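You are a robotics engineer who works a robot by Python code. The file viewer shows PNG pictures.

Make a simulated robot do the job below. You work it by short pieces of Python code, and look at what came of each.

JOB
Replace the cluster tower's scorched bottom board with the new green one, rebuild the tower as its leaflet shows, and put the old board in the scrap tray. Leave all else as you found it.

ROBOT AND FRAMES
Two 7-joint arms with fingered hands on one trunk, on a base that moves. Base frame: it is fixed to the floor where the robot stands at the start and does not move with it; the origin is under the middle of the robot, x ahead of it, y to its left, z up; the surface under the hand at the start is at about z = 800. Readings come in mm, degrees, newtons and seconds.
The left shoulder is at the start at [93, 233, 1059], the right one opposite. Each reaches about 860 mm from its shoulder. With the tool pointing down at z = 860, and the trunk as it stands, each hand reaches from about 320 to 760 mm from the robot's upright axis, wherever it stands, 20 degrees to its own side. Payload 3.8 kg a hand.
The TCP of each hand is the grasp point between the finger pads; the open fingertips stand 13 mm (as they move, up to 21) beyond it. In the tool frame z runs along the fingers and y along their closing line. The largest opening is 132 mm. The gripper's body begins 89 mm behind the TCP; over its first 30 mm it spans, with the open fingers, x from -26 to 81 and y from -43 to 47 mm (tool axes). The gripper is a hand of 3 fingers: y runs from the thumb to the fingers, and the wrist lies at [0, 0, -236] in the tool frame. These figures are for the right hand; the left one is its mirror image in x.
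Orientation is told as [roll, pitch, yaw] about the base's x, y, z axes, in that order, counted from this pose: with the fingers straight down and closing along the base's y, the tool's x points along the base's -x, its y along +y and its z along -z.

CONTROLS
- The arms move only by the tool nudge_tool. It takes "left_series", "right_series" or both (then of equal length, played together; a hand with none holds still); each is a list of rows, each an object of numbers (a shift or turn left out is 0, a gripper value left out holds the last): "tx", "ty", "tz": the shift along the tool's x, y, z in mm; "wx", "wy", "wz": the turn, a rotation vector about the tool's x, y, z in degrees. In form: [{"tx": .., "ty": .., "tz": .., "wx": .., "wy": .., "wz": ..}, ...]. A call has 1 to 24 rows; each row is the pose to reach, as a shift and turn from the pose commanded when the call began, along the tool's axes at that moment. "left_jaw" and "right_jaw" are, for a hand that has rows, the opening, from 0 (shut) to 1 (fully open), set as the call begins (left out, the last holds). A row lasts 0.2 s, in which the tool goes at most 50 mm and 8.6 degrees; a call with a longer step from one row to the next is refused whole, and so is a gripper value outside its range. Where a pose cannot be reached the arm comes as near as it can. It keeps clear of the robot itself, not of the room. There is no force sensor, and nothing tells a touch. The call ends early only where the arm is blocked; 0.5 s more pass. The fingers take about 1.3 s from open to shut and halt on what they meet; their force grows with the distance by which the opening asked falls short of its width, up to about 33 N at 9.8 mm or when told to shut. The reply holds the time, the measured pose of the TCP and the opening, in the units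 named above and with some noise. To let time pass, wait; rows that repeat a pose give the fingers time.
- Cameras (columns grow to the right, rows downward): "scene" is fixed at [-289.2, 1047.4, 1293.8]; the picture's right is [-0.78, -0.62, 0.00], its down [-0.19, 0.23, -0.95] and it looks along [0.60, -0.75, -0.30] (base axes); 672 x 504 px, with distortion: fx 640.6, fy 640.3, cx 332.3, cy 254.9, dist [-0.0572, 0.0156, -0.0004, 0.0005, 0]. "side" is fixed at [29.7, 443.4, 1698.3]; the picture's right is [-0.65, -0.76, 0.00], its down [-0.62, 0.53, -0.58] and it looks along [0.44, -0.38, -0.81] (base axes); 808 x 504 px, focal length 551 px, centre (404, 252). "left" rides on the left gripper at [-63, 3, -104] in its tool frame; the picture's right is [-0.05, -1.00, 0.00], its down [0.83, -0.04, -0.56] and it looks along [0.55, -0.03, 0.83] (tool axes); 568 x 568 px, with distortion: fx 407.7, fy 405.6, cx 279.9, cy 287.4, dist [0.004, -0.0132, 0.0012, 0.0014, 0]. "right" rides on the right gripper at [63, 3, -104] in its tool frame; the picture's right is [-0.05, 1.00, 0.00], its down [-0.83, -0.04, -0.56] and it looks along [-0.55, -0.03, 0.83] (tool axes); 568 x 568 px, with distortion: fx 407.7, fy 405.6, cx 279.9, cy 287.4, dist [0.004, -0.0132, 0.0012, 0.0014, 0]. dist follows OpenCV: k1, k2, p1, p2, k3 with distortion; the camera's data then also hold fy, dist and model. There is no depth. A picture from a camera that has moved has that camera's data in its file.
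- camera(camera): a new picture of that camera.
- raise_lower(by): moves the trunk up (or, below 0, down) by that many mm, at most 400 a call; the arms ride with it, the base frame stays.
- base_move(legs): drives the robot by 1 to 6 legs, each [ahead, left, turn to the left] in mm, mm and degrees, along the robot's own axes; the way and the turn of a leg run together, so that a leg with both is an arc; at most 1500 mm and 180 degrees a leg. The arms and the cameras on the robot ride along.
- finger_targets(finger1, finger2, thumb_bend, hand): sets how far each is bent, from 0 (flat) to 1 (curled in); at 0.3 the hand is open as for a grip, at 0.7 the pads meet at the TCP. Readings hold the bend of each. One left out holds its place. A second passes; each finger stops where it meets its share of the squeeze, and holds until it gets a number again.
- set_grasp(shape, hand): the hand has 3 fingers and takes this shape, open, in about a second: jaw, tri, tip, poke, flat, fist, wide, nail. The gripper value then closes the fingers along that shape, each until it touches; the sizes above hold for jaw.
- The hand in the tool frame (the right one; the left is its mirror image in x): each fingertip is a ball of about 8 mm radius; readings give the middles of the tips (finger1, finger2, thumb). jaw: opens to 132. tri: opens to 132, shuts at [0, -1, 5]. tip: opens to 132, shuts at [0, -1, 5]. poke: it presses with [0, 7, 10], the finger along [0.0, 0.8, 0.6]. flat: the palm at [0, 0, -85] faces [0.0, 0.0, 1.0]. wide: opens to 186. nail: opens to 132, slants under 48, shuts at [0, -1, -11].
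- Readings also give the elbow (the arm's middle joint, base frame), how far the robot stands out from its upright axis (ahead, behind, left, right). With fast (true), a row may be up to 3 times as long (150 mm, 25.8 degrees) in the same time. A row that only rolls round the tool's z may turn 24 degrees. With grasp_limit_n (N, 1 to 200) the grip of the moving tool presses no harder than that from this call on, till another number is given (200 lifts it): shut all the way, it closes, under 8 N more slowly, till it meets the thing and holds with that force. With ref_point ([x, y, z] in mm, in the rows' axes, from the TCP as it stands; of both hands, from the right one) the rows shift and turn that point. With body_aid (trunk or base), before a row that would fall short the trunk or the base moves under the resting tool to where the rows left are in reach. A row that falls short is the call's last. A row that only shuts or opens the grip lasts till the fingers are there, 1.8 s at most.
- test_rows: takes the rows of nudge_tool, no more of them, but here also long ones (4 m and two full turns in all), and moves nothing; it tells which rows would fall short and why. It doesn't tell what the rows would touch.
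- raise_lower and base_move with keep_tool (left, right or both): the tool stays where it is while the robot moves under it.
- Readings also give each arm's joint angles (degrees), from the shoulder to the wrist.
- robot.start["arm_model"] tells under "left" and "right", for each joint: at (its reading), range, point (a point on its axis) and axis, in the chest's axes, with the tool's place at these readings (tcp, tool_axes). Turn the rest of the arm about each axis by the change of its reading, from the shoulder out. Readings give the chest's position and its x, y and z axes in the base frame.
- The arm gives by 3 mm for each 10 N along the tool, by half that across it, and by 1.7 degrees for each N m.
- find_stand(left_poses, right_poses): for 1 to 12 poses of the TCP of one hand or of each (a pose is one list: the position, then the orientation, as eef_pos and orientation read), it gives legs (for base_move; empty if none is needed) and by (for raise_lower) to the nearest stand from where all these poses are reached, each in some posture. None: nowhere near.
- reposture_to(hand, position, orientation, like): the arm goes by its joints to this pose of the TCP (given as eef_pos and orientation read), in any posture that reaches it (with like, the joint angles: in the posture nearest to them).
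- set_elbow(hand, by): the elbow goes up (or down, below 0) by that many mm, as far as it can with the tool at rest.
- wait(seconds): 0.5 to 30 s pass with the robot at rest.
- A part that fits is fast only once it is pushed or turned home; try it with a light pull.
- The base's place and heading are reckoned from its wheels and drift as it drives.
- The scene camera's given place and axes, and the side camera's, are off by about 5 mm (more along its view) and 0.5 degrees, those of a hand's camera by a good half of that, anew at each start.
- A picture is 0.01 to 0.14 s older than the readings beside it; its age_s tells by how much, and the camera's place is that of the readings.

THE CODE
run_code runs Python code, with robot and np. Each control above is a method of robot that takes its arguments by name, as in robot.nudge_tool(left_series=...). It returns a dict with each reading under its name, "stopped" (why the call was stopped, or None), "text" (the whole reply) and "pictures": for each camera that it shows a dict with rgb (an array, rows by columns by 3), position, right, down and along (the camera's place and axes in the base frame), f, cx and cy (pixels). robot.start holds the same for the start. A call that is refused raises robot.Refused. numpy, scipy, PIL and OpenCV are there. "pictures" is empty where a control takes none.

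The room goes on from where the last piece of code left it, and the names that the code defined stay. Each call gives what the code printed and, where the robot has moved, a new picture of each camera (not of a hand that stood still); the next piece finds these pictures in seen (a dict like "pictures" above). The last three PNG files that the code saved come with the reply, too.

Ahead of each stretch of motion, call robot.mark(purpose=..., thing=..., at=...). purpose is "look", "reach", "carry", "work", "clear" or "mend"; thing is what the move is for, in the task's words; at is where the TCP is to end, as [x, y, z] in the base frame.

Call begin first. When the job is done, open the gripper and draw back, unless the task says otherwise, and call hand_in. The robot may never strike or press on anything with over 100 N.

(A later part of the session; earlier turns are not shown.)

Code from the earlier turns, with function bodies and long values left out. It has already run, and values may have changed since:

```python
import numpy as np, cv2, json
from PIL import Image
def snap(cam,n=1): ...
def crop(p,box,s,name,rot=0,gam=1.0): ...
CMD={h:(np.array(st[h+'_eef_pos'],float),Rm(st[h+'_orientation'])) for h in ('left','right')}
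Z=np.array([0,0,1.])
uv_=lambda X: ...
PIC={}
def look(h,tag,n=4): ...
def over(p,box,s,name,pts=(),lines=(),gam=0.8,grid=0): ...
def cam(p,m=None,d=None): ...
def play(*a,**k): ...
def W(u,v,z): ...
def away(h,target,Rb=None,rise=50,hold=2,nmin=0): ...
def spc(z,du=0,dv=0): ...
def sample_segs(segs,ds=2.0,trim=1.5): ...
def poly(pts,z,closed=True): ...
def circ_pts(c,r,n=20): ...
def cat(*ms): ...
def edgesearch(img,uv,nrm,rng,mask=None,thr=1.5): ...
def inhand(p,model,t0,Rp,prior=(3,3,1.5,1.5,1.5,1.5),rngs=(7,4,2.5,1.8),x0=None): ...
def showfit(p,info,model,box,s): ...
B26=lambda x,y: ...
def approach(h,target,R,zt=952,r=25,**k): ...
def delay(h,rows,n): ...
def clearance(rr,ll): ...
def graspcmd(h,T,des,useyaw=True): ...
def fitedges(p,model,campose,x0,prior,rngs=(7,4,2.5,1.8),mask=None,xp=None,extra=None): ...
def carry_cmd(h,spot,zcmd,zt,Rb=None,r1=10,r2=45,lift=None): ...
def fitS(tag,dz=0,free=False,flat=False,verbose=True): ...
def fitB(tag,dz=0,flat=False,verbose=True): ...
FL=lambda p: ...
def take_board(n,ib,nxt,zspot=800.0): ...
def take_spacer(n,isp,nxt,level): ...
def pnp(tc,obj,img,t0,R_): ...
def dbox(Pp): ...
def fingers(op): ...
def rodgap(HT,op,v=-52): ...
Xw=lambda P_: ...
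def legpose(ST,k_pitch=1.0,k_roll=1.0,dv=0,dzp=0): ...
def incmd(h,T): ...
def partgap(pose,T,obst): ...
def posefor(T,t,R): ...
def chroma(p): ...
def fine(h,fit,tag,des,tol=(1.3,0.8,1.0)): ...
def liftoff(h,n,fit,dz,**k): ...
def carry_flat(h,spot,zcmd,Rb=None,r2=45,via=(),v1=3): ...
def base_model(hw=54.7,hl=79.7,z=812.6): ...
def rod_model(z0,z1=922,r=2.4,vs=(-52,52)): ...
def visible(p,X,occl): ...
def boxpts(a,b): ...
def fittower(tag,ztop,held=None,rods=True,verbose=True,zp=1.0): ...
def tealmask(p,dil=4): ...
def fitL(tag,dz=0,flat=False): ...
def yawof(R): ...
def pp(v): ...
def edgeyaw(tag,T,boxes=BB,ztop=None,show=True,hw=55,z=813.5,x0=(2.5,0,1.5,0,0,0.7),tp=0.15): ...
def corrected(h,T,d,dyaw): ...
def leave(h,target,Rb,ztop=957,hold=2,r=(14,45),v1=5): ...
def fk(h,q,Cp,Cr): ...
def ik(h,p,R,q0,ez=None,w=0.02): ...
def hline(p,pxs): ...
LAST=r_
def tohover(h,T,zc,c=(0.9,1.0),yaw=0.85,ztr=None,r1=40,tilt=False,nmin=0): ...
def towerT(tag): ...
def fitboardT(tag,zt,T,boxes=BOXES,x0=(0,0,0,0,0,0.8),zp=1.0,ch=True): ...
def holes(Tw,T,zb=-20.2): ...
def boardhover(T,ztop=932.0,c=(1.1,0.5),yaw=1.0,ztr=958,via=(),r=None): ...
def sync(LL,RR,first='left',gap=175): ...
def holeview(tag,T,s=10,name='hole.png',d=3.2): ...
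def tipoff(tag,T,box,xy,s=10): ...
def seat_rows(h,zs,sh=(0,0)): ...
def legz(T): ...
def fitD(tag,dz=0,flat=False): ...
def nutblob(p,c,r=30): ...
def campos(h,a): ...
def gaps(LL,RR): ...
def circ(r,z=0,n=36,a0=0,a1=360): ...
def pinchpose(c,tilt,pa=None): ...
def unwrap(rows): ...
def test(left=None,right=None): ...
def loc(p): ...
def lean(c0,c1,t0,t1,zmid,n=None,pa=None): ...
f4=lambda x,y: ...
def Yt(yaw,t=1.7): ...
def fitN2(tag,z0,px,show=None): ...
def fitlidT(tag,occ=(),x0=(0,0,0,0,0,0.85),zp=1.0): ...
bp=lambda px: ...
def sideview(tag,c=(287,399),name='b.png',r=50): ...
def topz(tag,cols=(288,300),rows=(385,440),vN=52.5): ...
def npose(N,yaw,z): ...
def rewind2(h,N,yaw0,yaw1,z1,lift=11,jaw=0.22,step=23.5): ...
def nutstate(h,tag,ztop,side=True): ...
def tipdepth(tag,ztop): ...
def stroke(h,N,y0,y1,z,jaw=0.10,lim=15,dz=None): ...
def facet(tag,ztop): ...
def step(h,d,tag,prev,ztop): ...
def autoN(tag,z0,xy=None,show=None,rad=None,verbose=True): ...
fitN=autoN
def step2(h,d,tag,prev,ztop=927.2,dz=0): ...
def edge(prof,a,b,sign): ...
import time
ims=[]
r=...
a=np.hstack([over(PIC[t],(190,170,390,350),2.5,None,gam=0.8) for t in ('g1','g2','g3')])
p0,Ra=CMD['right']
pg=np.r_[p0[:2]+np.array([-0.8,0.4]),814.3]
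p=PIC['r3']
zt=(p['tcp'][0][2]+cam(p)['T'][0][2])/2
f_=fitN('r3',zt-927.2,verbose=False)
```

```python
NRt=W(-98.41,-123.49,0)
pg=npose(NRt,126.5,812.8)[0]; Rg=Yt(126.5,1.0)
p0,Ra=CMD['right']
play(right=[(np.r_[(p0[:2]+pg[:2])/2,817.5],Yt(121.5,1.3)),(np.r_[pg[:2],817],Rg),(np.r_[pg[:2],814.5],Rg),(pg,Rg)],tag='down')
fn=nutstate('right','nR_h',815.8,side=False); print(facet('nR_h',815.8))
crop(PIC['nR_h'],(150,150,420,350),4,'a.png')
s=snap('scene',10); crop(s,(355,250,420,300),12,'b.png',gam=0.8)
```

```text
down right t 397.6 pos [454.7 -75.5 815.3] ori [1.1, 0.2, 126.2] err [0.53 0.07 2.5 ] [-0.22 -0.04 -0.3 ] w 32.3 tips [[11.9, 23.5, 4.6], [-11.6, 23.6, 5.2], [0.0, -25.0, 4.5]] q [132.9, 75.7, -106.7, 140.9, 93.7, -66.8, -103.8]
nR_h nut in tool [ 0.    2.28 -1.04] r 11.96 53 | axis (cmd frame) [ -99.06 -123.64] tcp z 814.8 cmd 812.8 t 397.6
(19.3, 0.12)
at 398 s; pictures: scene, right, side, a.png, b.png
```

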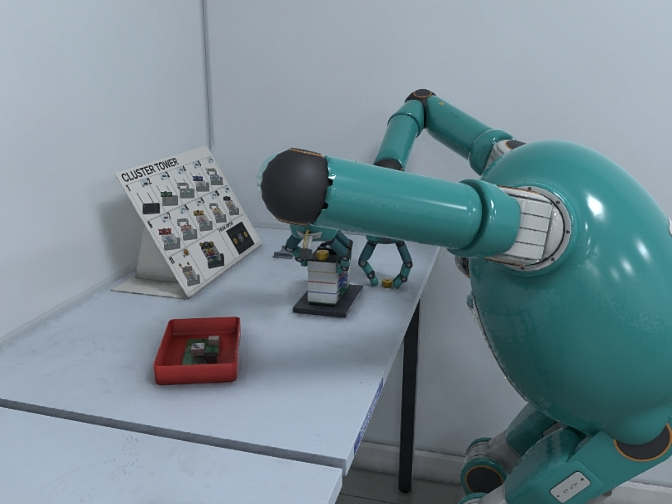

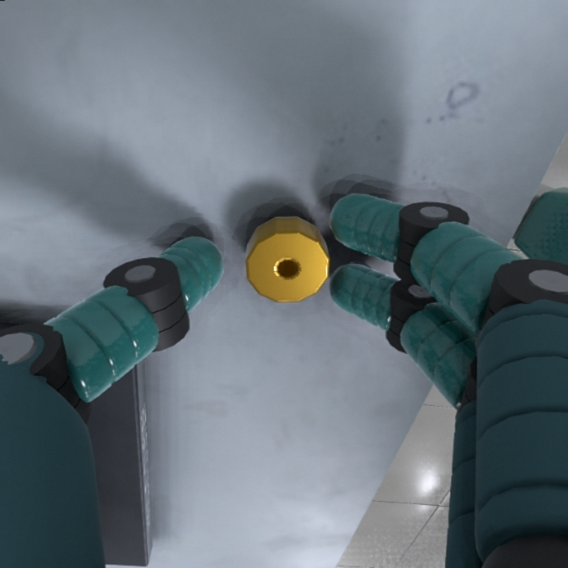

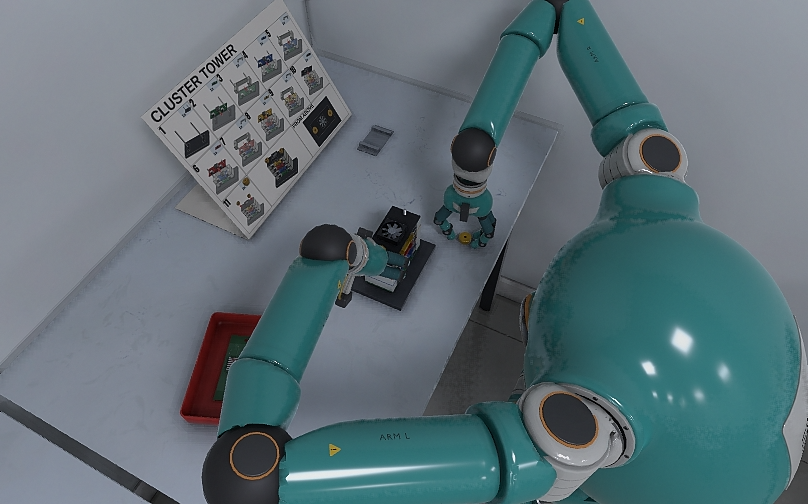

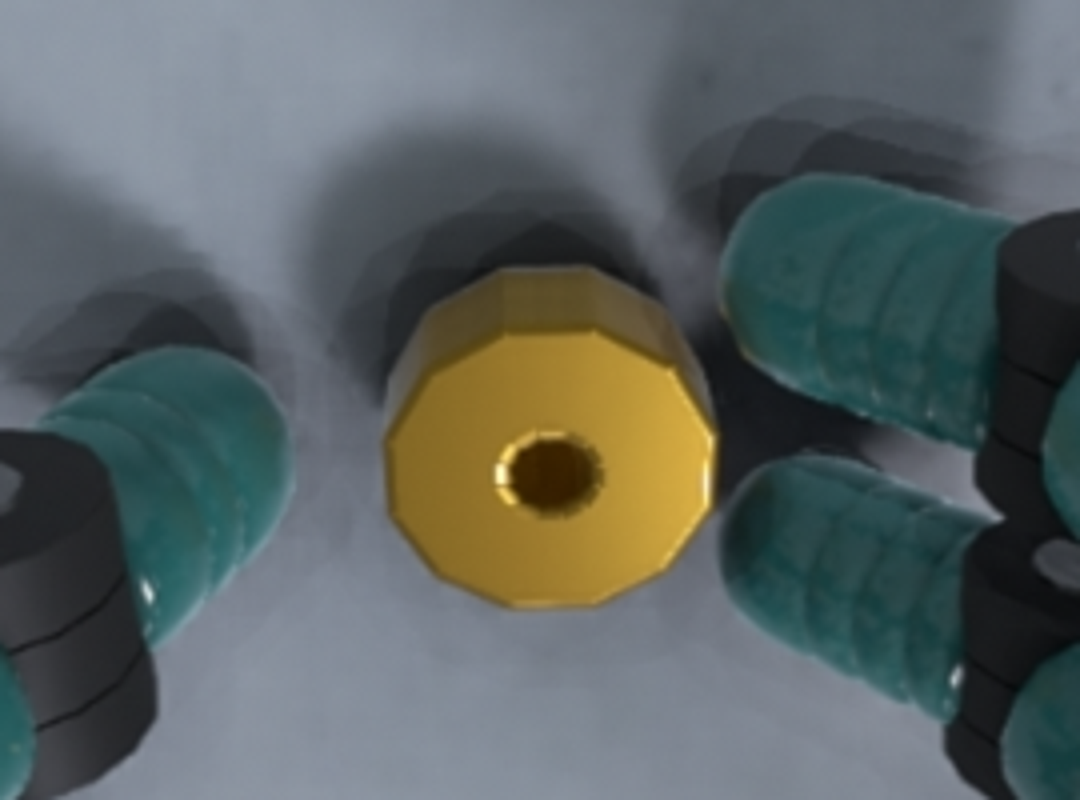

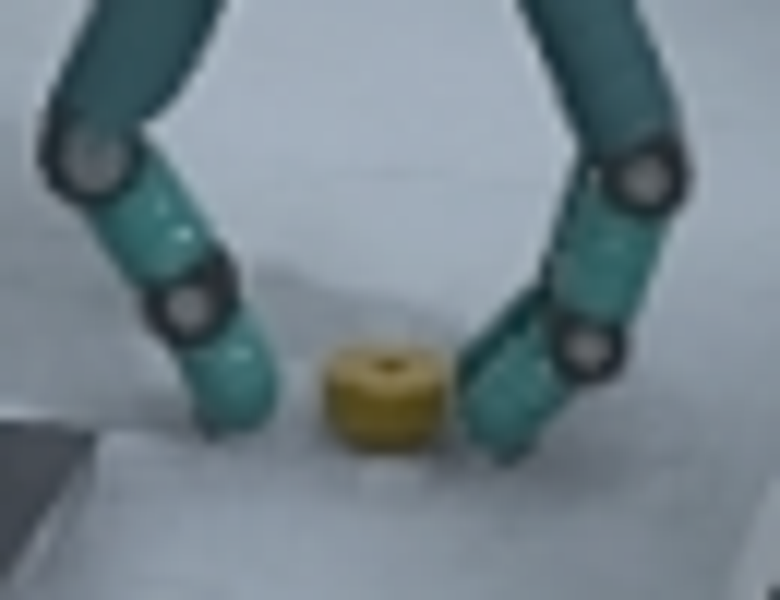

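```python
p0,Ra=CMD['right']
p1=p0+Ra@np.array([0,0.5,0]); p1[2]=814.6
play(right=[(p1,Ra)]*4,rj=0.138,grasp_limit_n=6,tag='close')
fn=nutstate('right','nR_i',815.8,side=False); print(facet('nR_i',815.8),LAST['right_width'])
crop(PIC['nR_i'],(150,150,420,350),4,'a.png')
s=snap('scene',10); crop(s,(355,250,420,300),12,'b.png',gam=0.8)
```

```text
close right t 398.9 pos [455.1 -74.9 815. ] ori [1.2, 0.2, 126.1] err [1.34 0.97 0.4 ] [-0.28  0.04 -0.4 ] w 19.5 tips [[12.6, 16.7, 5.3], [-12.3, 16.7, 5.0], [0.1, -17.3, 3.9]] q [133.0, 75.8, -106.7, 141.1, 94.0, -67.0, -103.7]
nR_i nut in tool [ 0.59  2.66 -0.6 ] r 11.83 39 | axis (cmd frame) [ -99.79 -124.41] tcp z 815.2 cmd 814.6 t 398.9
(27.4, 0.12) 19.5
at 399 s; pictures: scene, right, side, a.png, b.png
```

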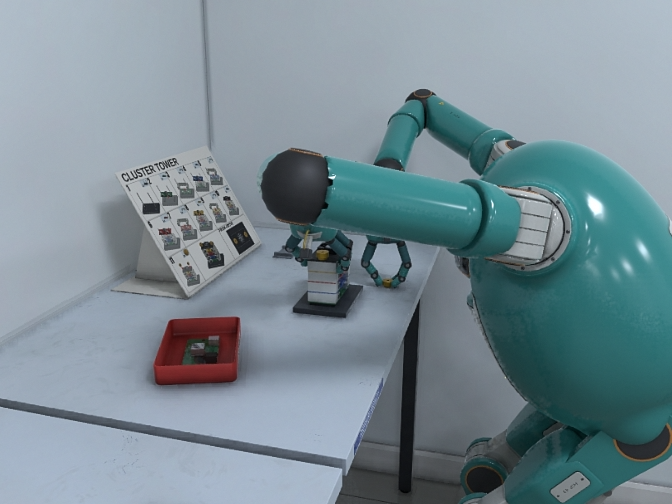

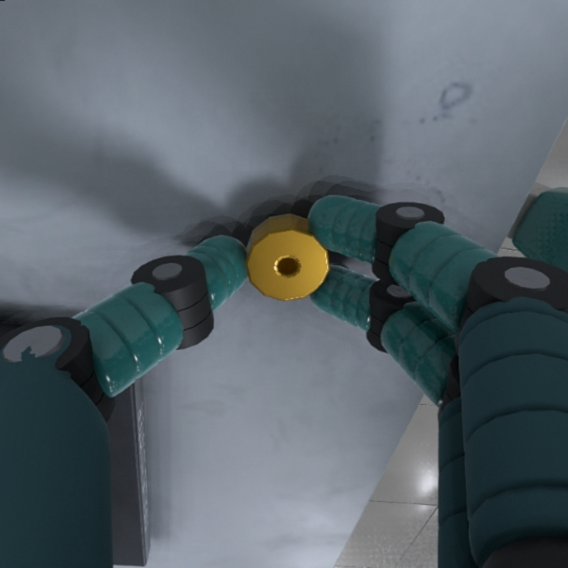

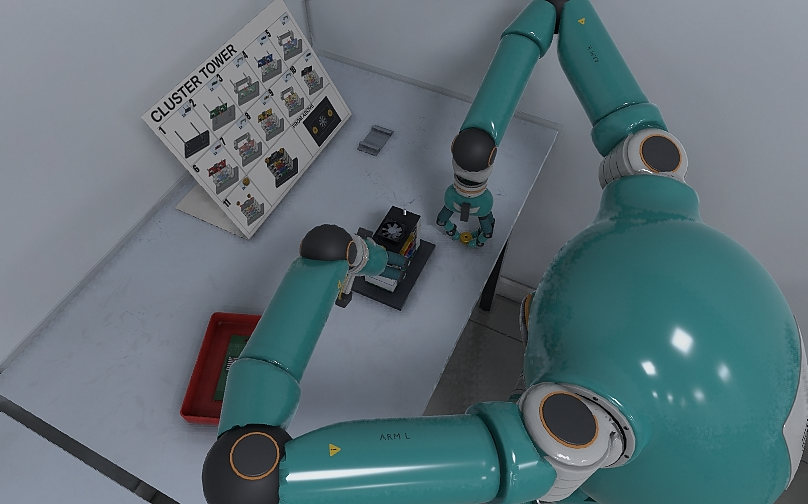

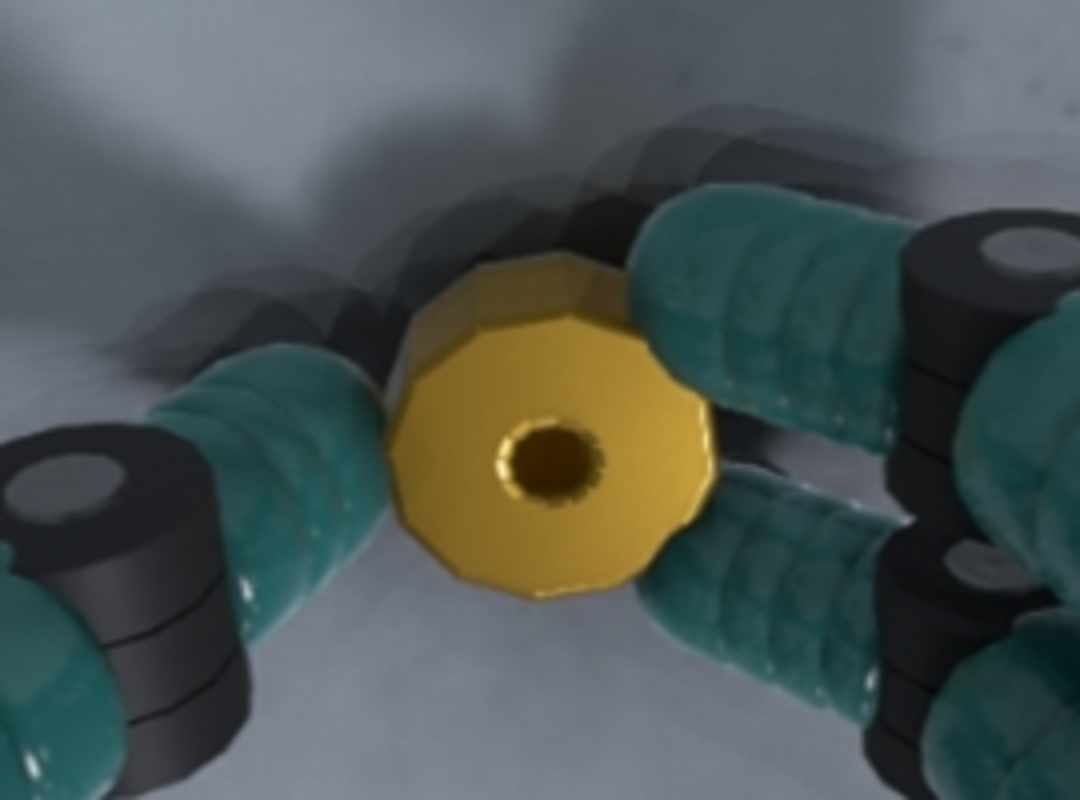

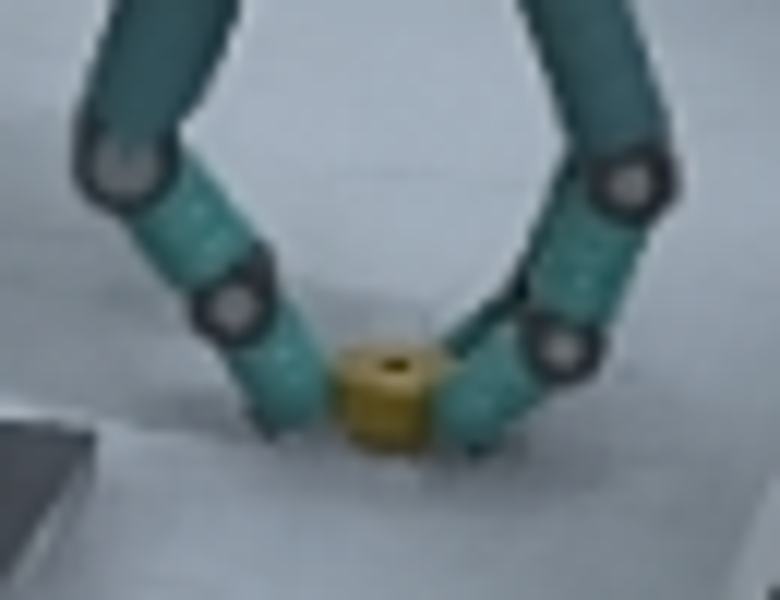

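```python
p1,Ra=CMD['right']
robot.mark(purpose='carry',thing='right thumb nut',at=[float(x) for x in npose(W(0.9,-51.7,0),126,947)[0]])
play(right=[(p1+Z*2.5,Ra),(p1+Z*6,Ra),(p1+Z*10,Ra)],tag='lift')
look('right','nR_j',4); fd=fitN('nR_j',fn['c'][2],xy=fn['c'][:2],verbose=True)
a=np.hstack([over(PIC[t],(210,190,370,330),4,None) for t in ('nR_i','nR_j')]); Image.fromarray(a).save('a.png')
s=snap('scene',10); crop(s,(355,250,420,300),12,'b.png',gam=0.8)
```

```text
lift right t 400.3 pos [453.3 -75.9 824.1] ori [1.1, 0.2, 126.2] err [-0.46 -0.03 -0.5 ] [-0.22 -0.04 -0.3 ] w 17.0 tips [[12.1, 15.8, 5.3], [-12.0, 15.8, 4.1], [-0.4, -16.1, 4.0]] q [134.1, 76.5, -105.8, 141.4, 95.7, -67.8, -104.2]
nR_j nut top in tool [ 1.96  3.29 -0.6 ] r 14.83 21 15 0.46
at 400 s; pictures: scene, right, side, a.png, b.png
```

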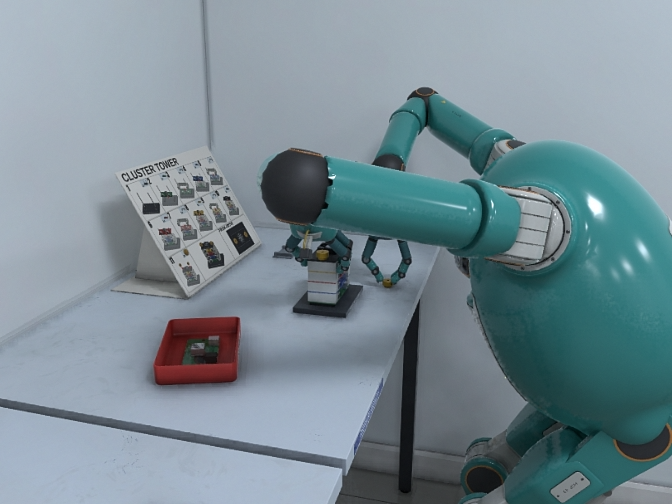

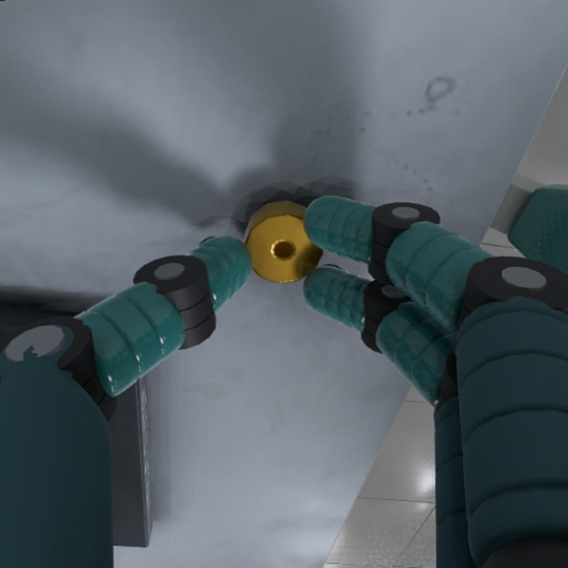

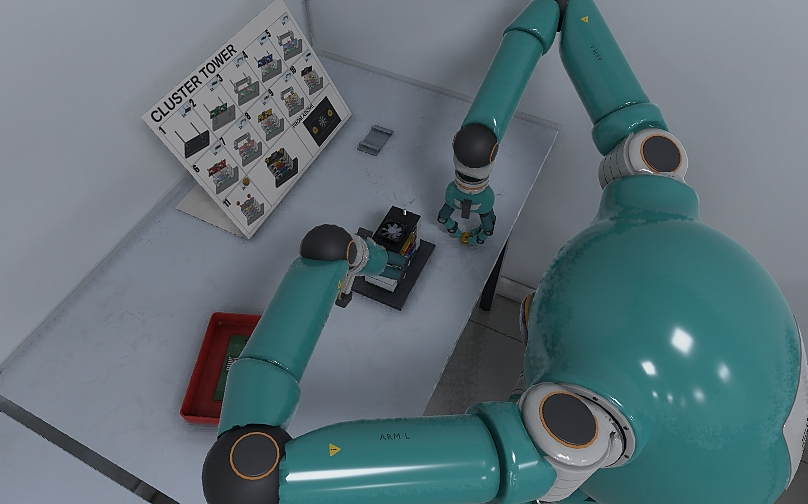

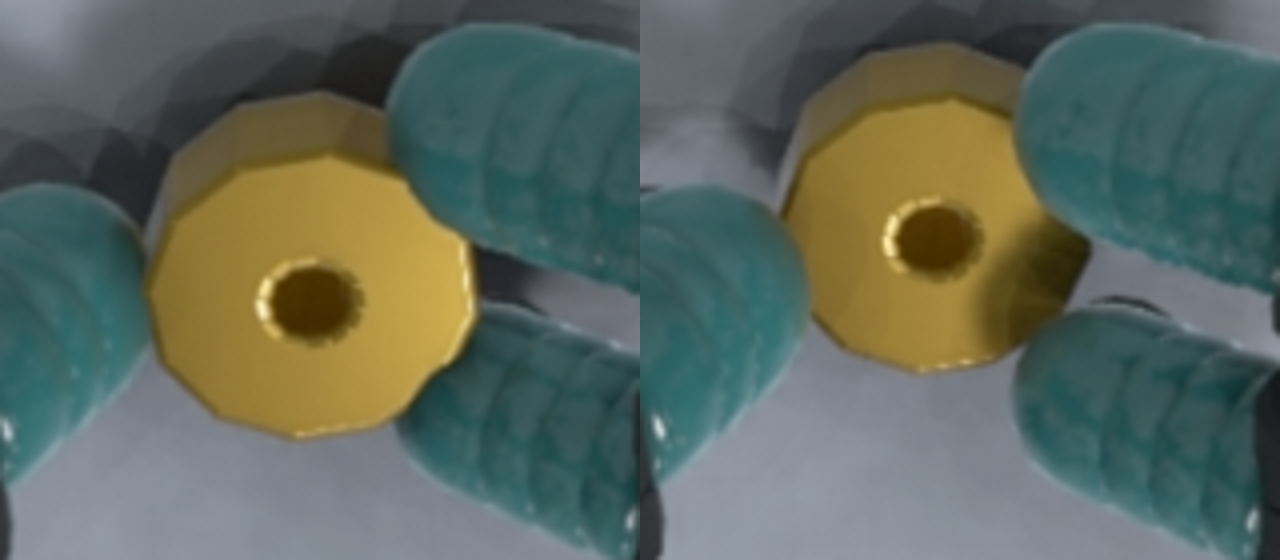

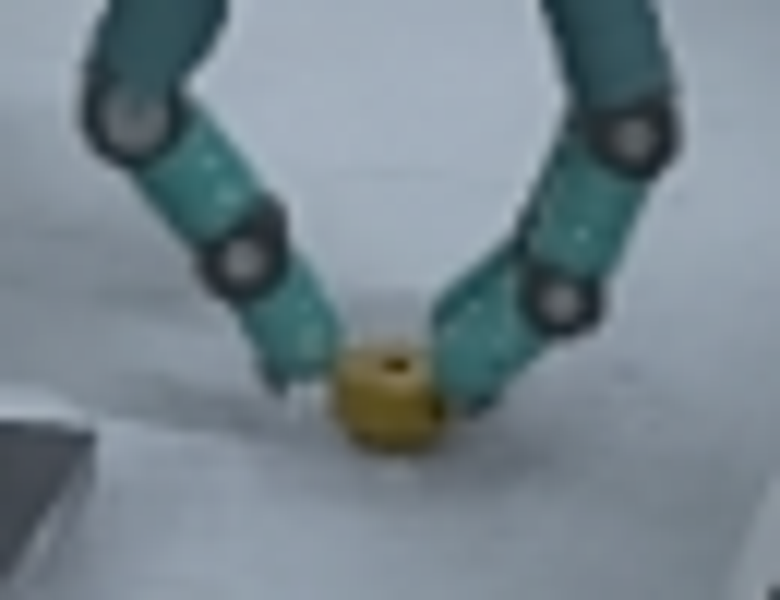

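```python
for t in ['nL_is','nL_0s','nL_2s','nL_6s','nL_8s','nL_9s','nL_10s','nL_11s','nL_13s','nL_14s','nL_22s','nL_29s','nR_as','nR_bs','nR_fs']:
    p=PIC[t]; print(t,p['hand'],p['tcp'][0],p['cmd'][0].round(1),p['tips'][:,1])
```

```text
nL_is right [514.5  31.7 902.7] [514.6  30.3 904. ] [ 43.7  41.9 -45.4]
nL_0s right [514.3  31.7 902.7] [514.6  30.3 904. ] [ 36.9  36.1 -36.8]
nL_2s right [514.4  31.7 902.8] [514.6  30.3 904. ] [ 35.9  36.1 -36. ]
nL_6s right [514.4  31.7 902.7] [514.6  30.3 904. ] [ 35.9  36.1 -36. ]
nL_8s right [514.5  31.7 902.7] [514.6  30.3 904. ] [ 35.9  36.1 -36. ]
nL_9s right [514.5  31.4 902.8] [514.6  30.3 904. ] [ 36.6  36.1 -36. ]
nL_10s right [514.4  31.6 902.8] [514.6  30.3 904. ] [ 36.6  36.1 -36. ]
nL_11s right [514.4  30.6 903.9] [514.6  30.3 904. ] [ 37.   36.1 -36. ]
nL_13s right [515.   30.7 903.7] [514.6  30.3 904. ] [ 34.9  36.1 -36.9]
nL_14s right [515.7  30.1 904.1] [514.6  30.3 904. ] [ 37.1  36.1 -36.9]
nL_22s right [514.6  30.9 903.2] [514.6  30.3 904. ] [ 36.   37.1 -36.9]
nL_29s right [515.4  30.6 903.6] [514.6  30.3 904. ] [ 36.   35.9 -36.8]
nR_as left [471.3 122.6 903.5] [473.2 123.5 903. ] [ 44.4  44.  -45.2]
nR_bs left [472.3 123.6 903.9] [473.6 123.7 903. ] [ 37.1  36.9 -38.6]
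nR_fs left [472.  123.6 904. ] [473.6 123.7 903. ] [ 37.1  35.7 -38.6]
at 400 s; pictures: none, as the robot has not moved
```

```python
fr=[]
for i in range(3):
    t0_=time.time(); r=robot.wait(seconds=0.5); dt=time.time()-t0_; LAST=r
    fr.append((snap('left',6),snap('right',6)))
    print(r['clock'],round(dt,2),r['left_eef_pos'],r['left_width'],r['right_eef_pos'],r['right_width'],r['right_fingertips'])
def dif(a,b,box,s=3):
    d=np.abs(a['rgb'].astype(float)-b['rgb'].astype(float)).mean(2); d=np.clip(d*8,0,255).astype(np.uint8)
    return np.array(Image.fromarray(np.dstack([d]*3)).crop(box).resize(((box[2]-box[0])*s,(box[3]-box[1])*s)))
Image.fromarray(np.hstack([dif(fr[0][0],fr[1][0],(150,20,410,400),2),dif(fr[1][0],fr[2][0],(150,20,410,400),2)])).save('a.png')
Image.fromarray(np.hstack([dif(fr[0][1],fr[1][1],(180,160,400,340),3),dif(fr[1][1],fr[2][1],(180,160,400,340),3)])).save('b.png')
```

```text
400.8 8.88 [472.4, 123.5, 903.9] 56.8 [453.4, -75.9, 824.0] 19.0 [[12.1, 15.8, 5.3], [-11.7, 17.1, 5.3], [-0.6, -17.6, 4.2]]
401.4 5.39 [472.4, 123.5, 903.9] 56.8 [453.4, -75.9, 824.0] 19.3 [[12.6, 17.3, 4.8], [-11.7, 17.1, 5.3], [-0.6, -17.6, 4.2]]
401.9 4.4 [472.4, 123.5, 903.9] 56.8 [453.4, -75.9, 823.9] 19.3 [[12.6, 17.3, 4.8], [-11.7, 17.1, 5.3], [-0.6, -17.6, 4.2]]
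at 402 s; pictures: scene, side, a.png, b.png
```

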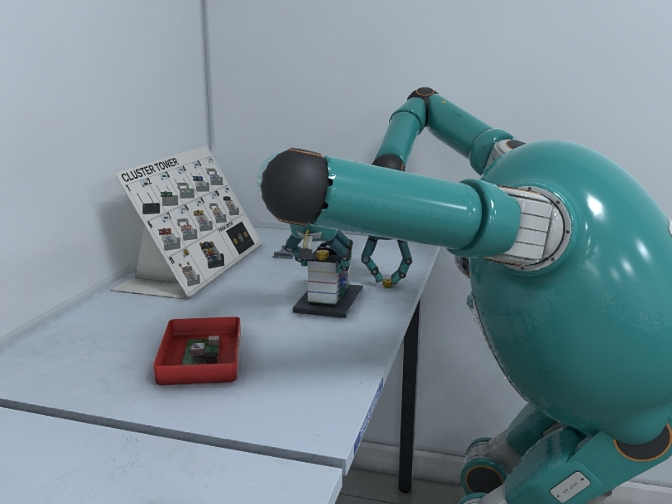

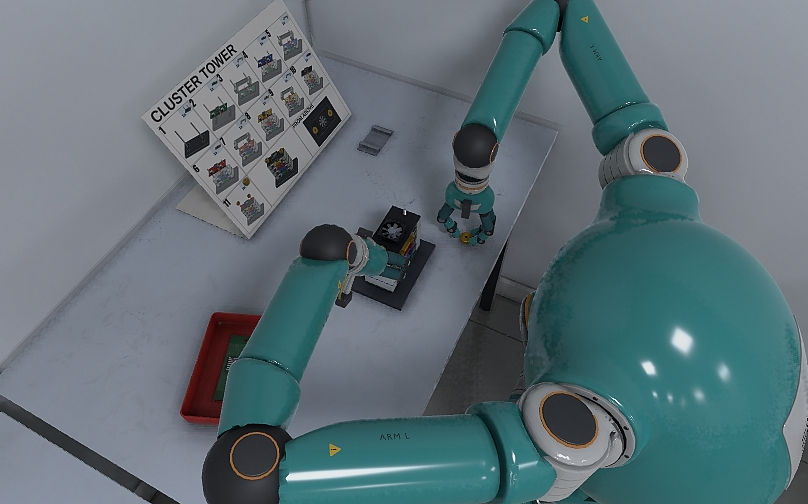

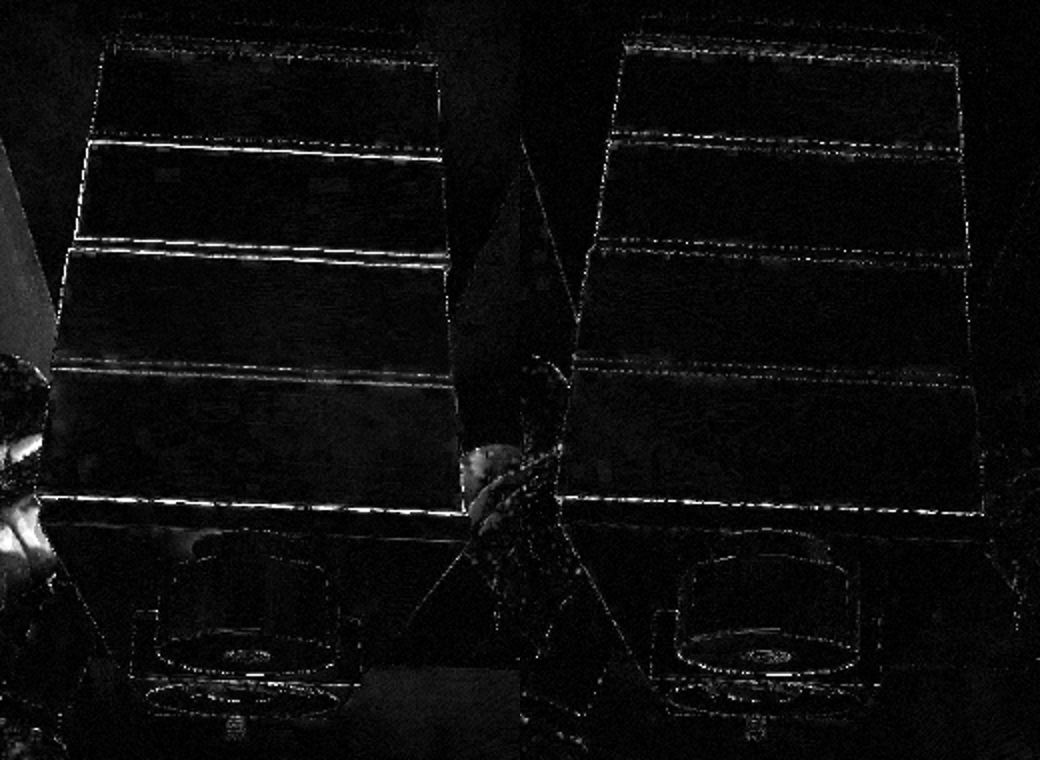

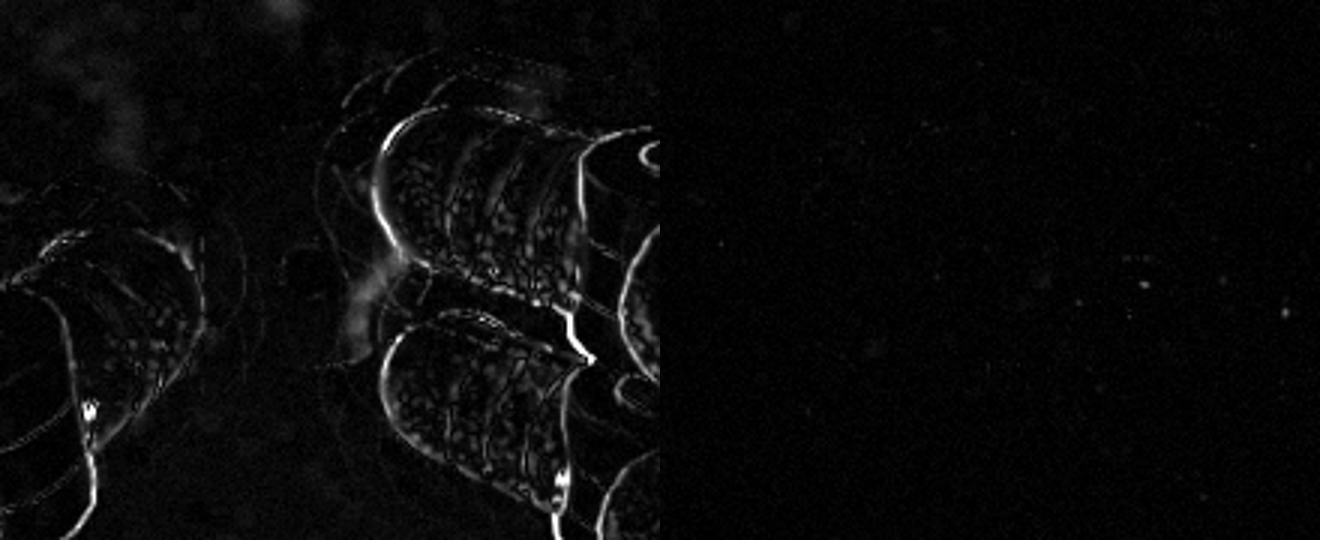

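```python
robot.mark(purpose='mend',thing='cluster tower',at=[float(x) for x in CMD['left'][0]])
t0_=time.time(); c0=LAST['clock']; play(left=[CMD['left']],lj=0.5,tag='open'); print('wall',round(time.time()-t0_,2),'sim',LAST['clock']-c0)
fr2=[]
for i in range(3):
    t0_=time.time(); r=robot.wait(seconds=0.5); dt=time.time()-t0_; LAST=r
    fr2.append(snap('left',6))
    print(r['clock'],round(dt,2),r['left_eef_pos'],r['left_width'])
Image.fromarray(np.hstack([dif(fr2[0],fr2[1],(150,20,410,400),2),dif(fr2[1],fr2[2],(150,20,410,400),2)])).save('a.png')
```

```text
open left t 402.5 pos [472.5 123.5 903.9] ori [0.0, 35.1, 114.6] err [-1.1  -0.16  0.9 ] [-0.09 -0.04  0.06] w 64.5 tips [[-12.2, 38.9, 5.2], [11.8, 40.3, 5.6], [-0.4, -42.1, 4.0]] q [124.0, 68.3, -86.7, 120.5, -70.0, 46.1, 74.5]
wall 3.77 sim 0.6000000000000227
403.0 0.56 [472.4, 123.4, 903.9] 65.0
403.5 0.59 [472.4, 123.4, 903.9] 65.0
404.0 0.76 [472.4, 123.4, 903.9] 65.0
at 404 s; pictures: scene, left, side, a.png
```

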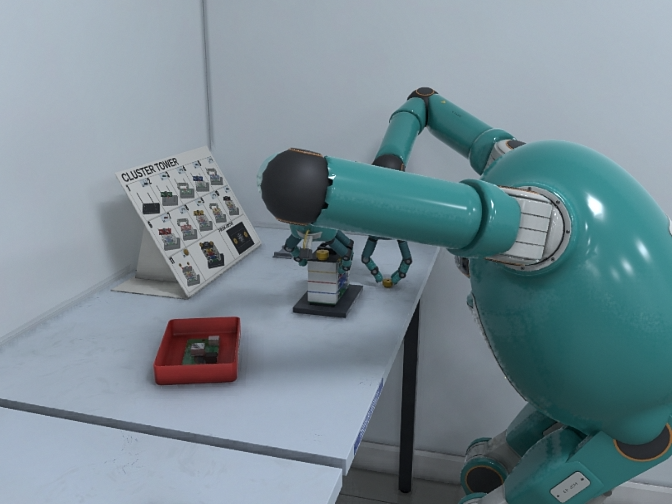

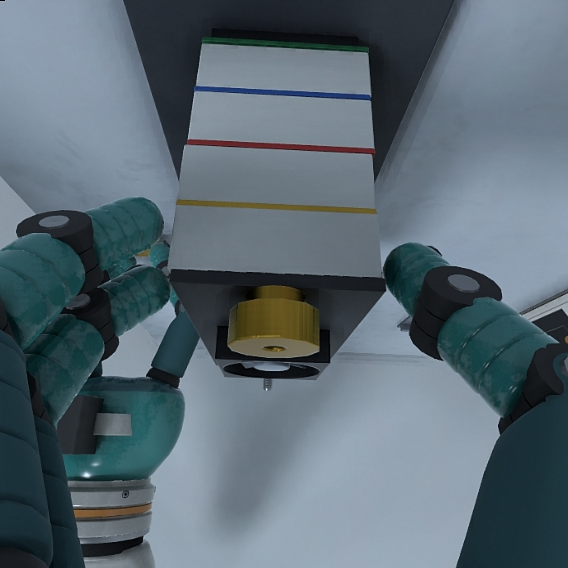

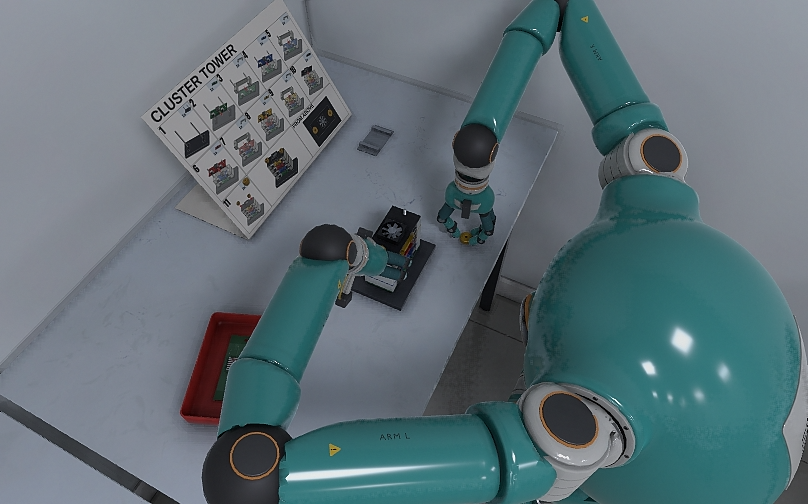

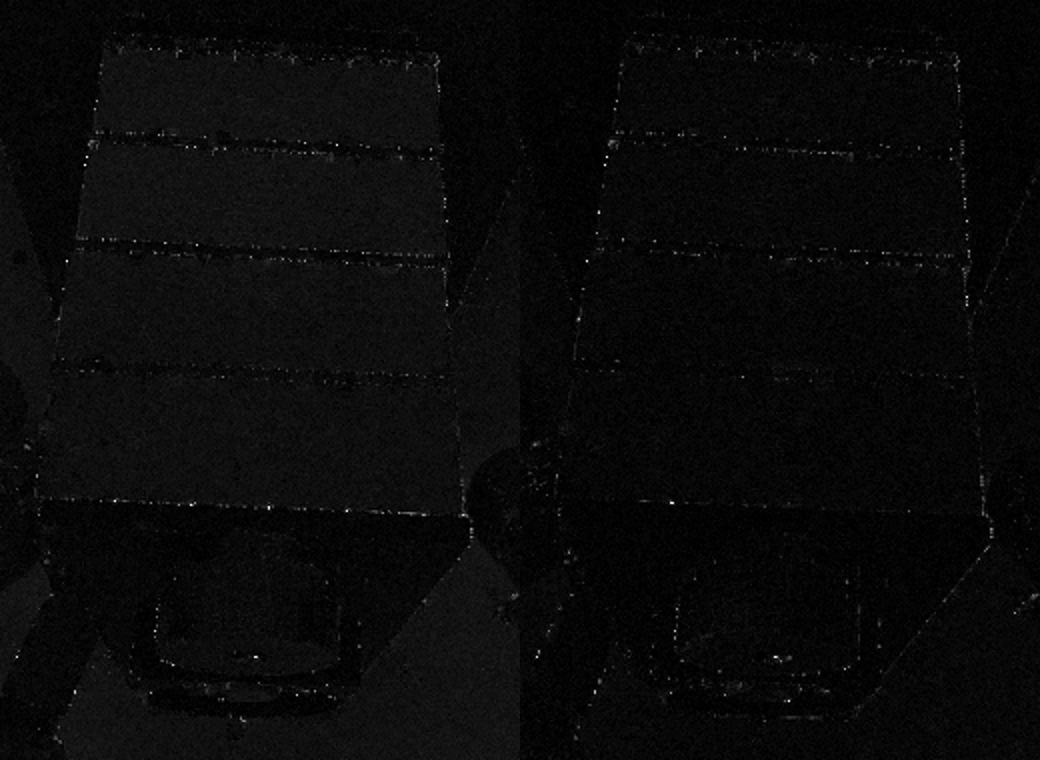

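```python
look('right','nR_k',4); p=PIC['nR_k']; zt=(p['tcp'][0][2]+cam(p)['T'][0][2])/2
fn=fitN('nR_k',zt-815.3,show='b.png'); print(fn['c'],fn['r'],facet('nR_k',815.3))
ax2=p['cmd'][0]+p['cmd'][1]@fn['c']; print('nut in cmd frame',uv_(ax2))
pg=npose(np.r_[ax2[:2],0],126.5,815.0)[0]; p0,Ra=CMD['right']; print(pg-p0)
robot.mark(purpose='mend',thing='right thumb nut',at=[float(x) for x in pg])
t0_=time.time(); c0=LAST['clock']
play(right=[(p0+Z*0.3,Ra),(np.r_[pg[:2],823],Ra),(np.r_[pg[:2],818],Ra),(pg,Ra)],rj=0.235,grasp_limit_n=10,tag='down'); print('wall',round(time.time()-t0_,2),'sim',LAST['clock']-c0)
fn=nutstate('right','nR_l',815.3,side=False); print(facet('nR_l',815.3))
crop(PIC['nR_l'],(150,150,420,350),4,'a.png')
```

```text
nR_k nut top in tool [0.31 1.35 9.21] r 11.98 57 45 0.39
[0.31 1.35 9.21] 11.983882908716248 (28.2, 0.11)
nut in cmd frame [ -98.74 -123.88  815.41]
[ 0.26 -0.2  -9.6 ]
down right t 405.5 pos [454.  -74.8 814.5] ori [1.2, 0.3, 126.1] err [-0.02  1.27 -0.5 ] [-0.36 -0.02 -0.4 ] w 32.8 tips [[11.1, 23.8, 4.4], [-12.1, 24.0, 4.9], [0.2, -25.1, 4.1]] q [132.9, 75.5, -107.3, 141.0, 93.5, -66.5, -103.6]
wall 1.6 sim 1.5
nR_l nut in tool [ 0.29  2.73 -0.27] r 12.03 50 | axis (cmd frame) [ -99.78 -124.42] tcp z 815.0 cmd 815.0 t 405.5
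(26.8, 0.11)
at 405 s; pictures: scene, right, side, b.png, a.png
```

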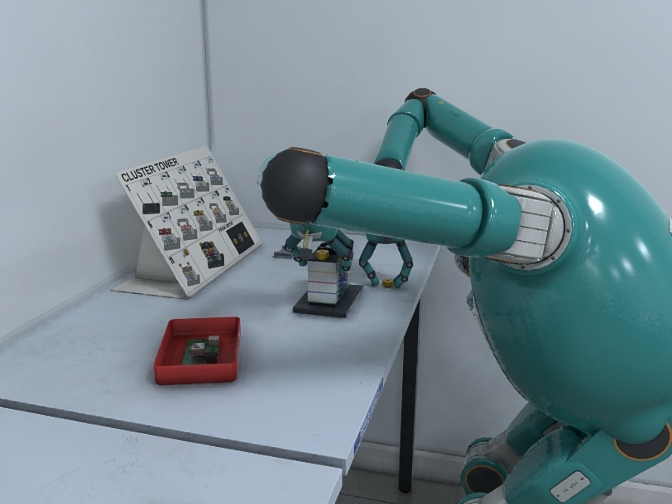

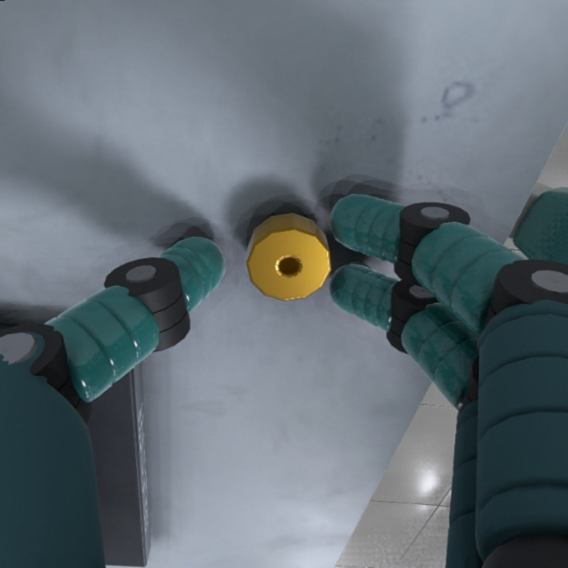

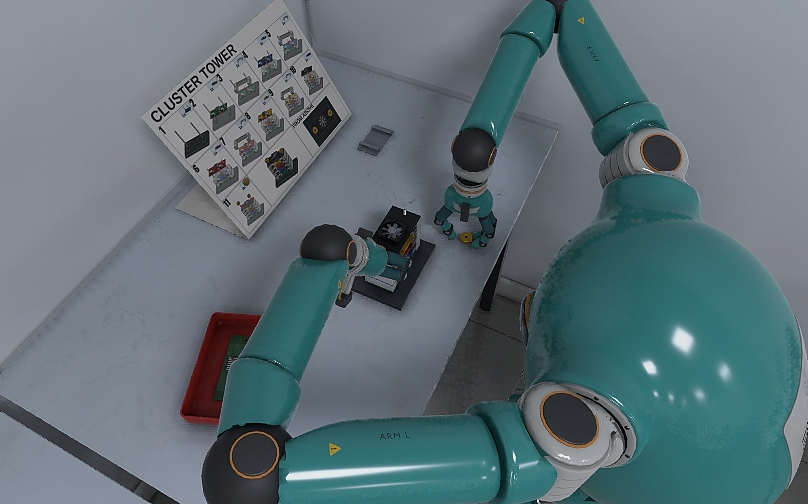

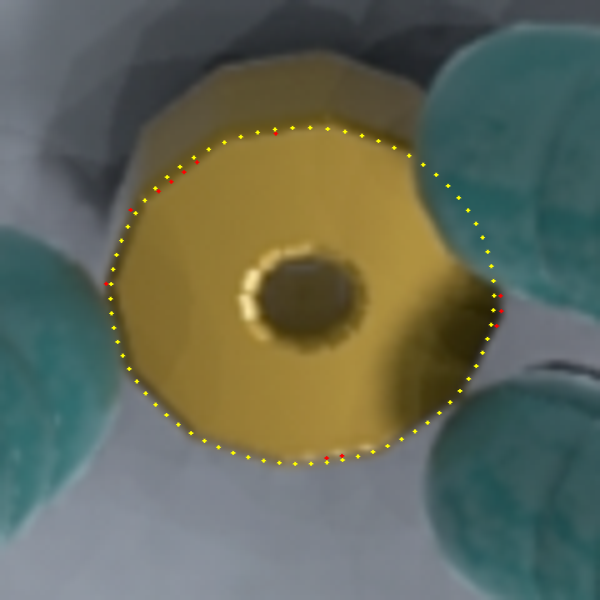

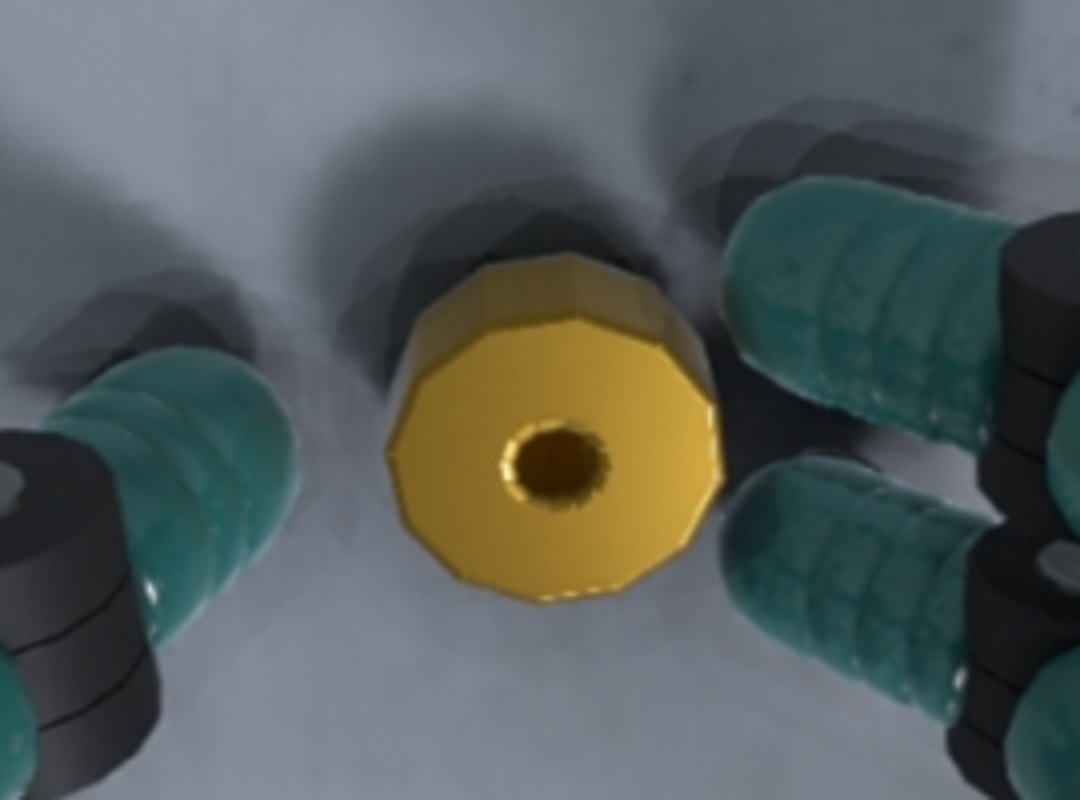

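```python
t0_=time.time(); c0=LAST['clock']
play(right=[CMD['right']],rj=0.115,grasp_limit_n=10,tag='close'); print('wall',round(time.time()-t0_,2),'sim',LAST['clock']-c0)
fn=nutstate('right','nR_m',815.3,side=False)
if LAST['right_eef_pos'][2]<816.2 and 16.5<LAST['right_width']<21.5:
    p1,Ra=CMD['right']
    robot.mark(purpose='carry',thing='right thumb nut',at=[float(x) for x in npose(W(0.9,-51.7,0),126,947)[0]])
    play(right=[(p1+Z*2.5,Ra),(p1+Z*6,Ra),(p1+Z*11,Ra)],tag='lift')
look('right','nR_n',4)
a=np.hstack([over(PIC[t],(210,190,370,330),4,None) for t in ('nR_m','nR_n')]); Image.fromarray(a).save('a.png')
s=snap('scene',10); crop(s,(355,250,420,300),12,'b.png',gam=0.8)
```

```text
close right t 407.0 pos [453.9 -74.8 814.9] ori [1.2, 0.3, 126.1] err [-0.12  1.27 -0.1 ] [-0.36 -0.02 -0.4 ] w 18.9 tips [[12.5, 17.2, 5.2], [-11.5, 15.1, 4.0], [-0.3, -16.0, 2.5]] q [133.0, 75.5, -107.2, 141.0, 93.6, -66.5, -103.6]
wall 1.51 sim 1.5
nR_m nut in tool [-0.34  2.05  0.09] r 12.03 32 | axis (cmd frame) [ -99.25 -123.66] tcp z 815.4 cmd 815.0 t 407.0
lift right t 408.1 pos [452.5 -74.9 826.3] ori [1.1, 0.1, 126.3] err [-1.52  1.17  0.3 ] [-0.14  0.02 -0.2 ] w 18.8 tips [[12.5, 17.2, 5.2], [-11.5, 15.1, 4.0], [-0.3, -16.0, 2.5]] q [134.2, 76.5, -106.2, 141.3, 95.8, -67.6, -104.5]
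at 408 s; pictures: scene, right, side, a.png, b.png
```

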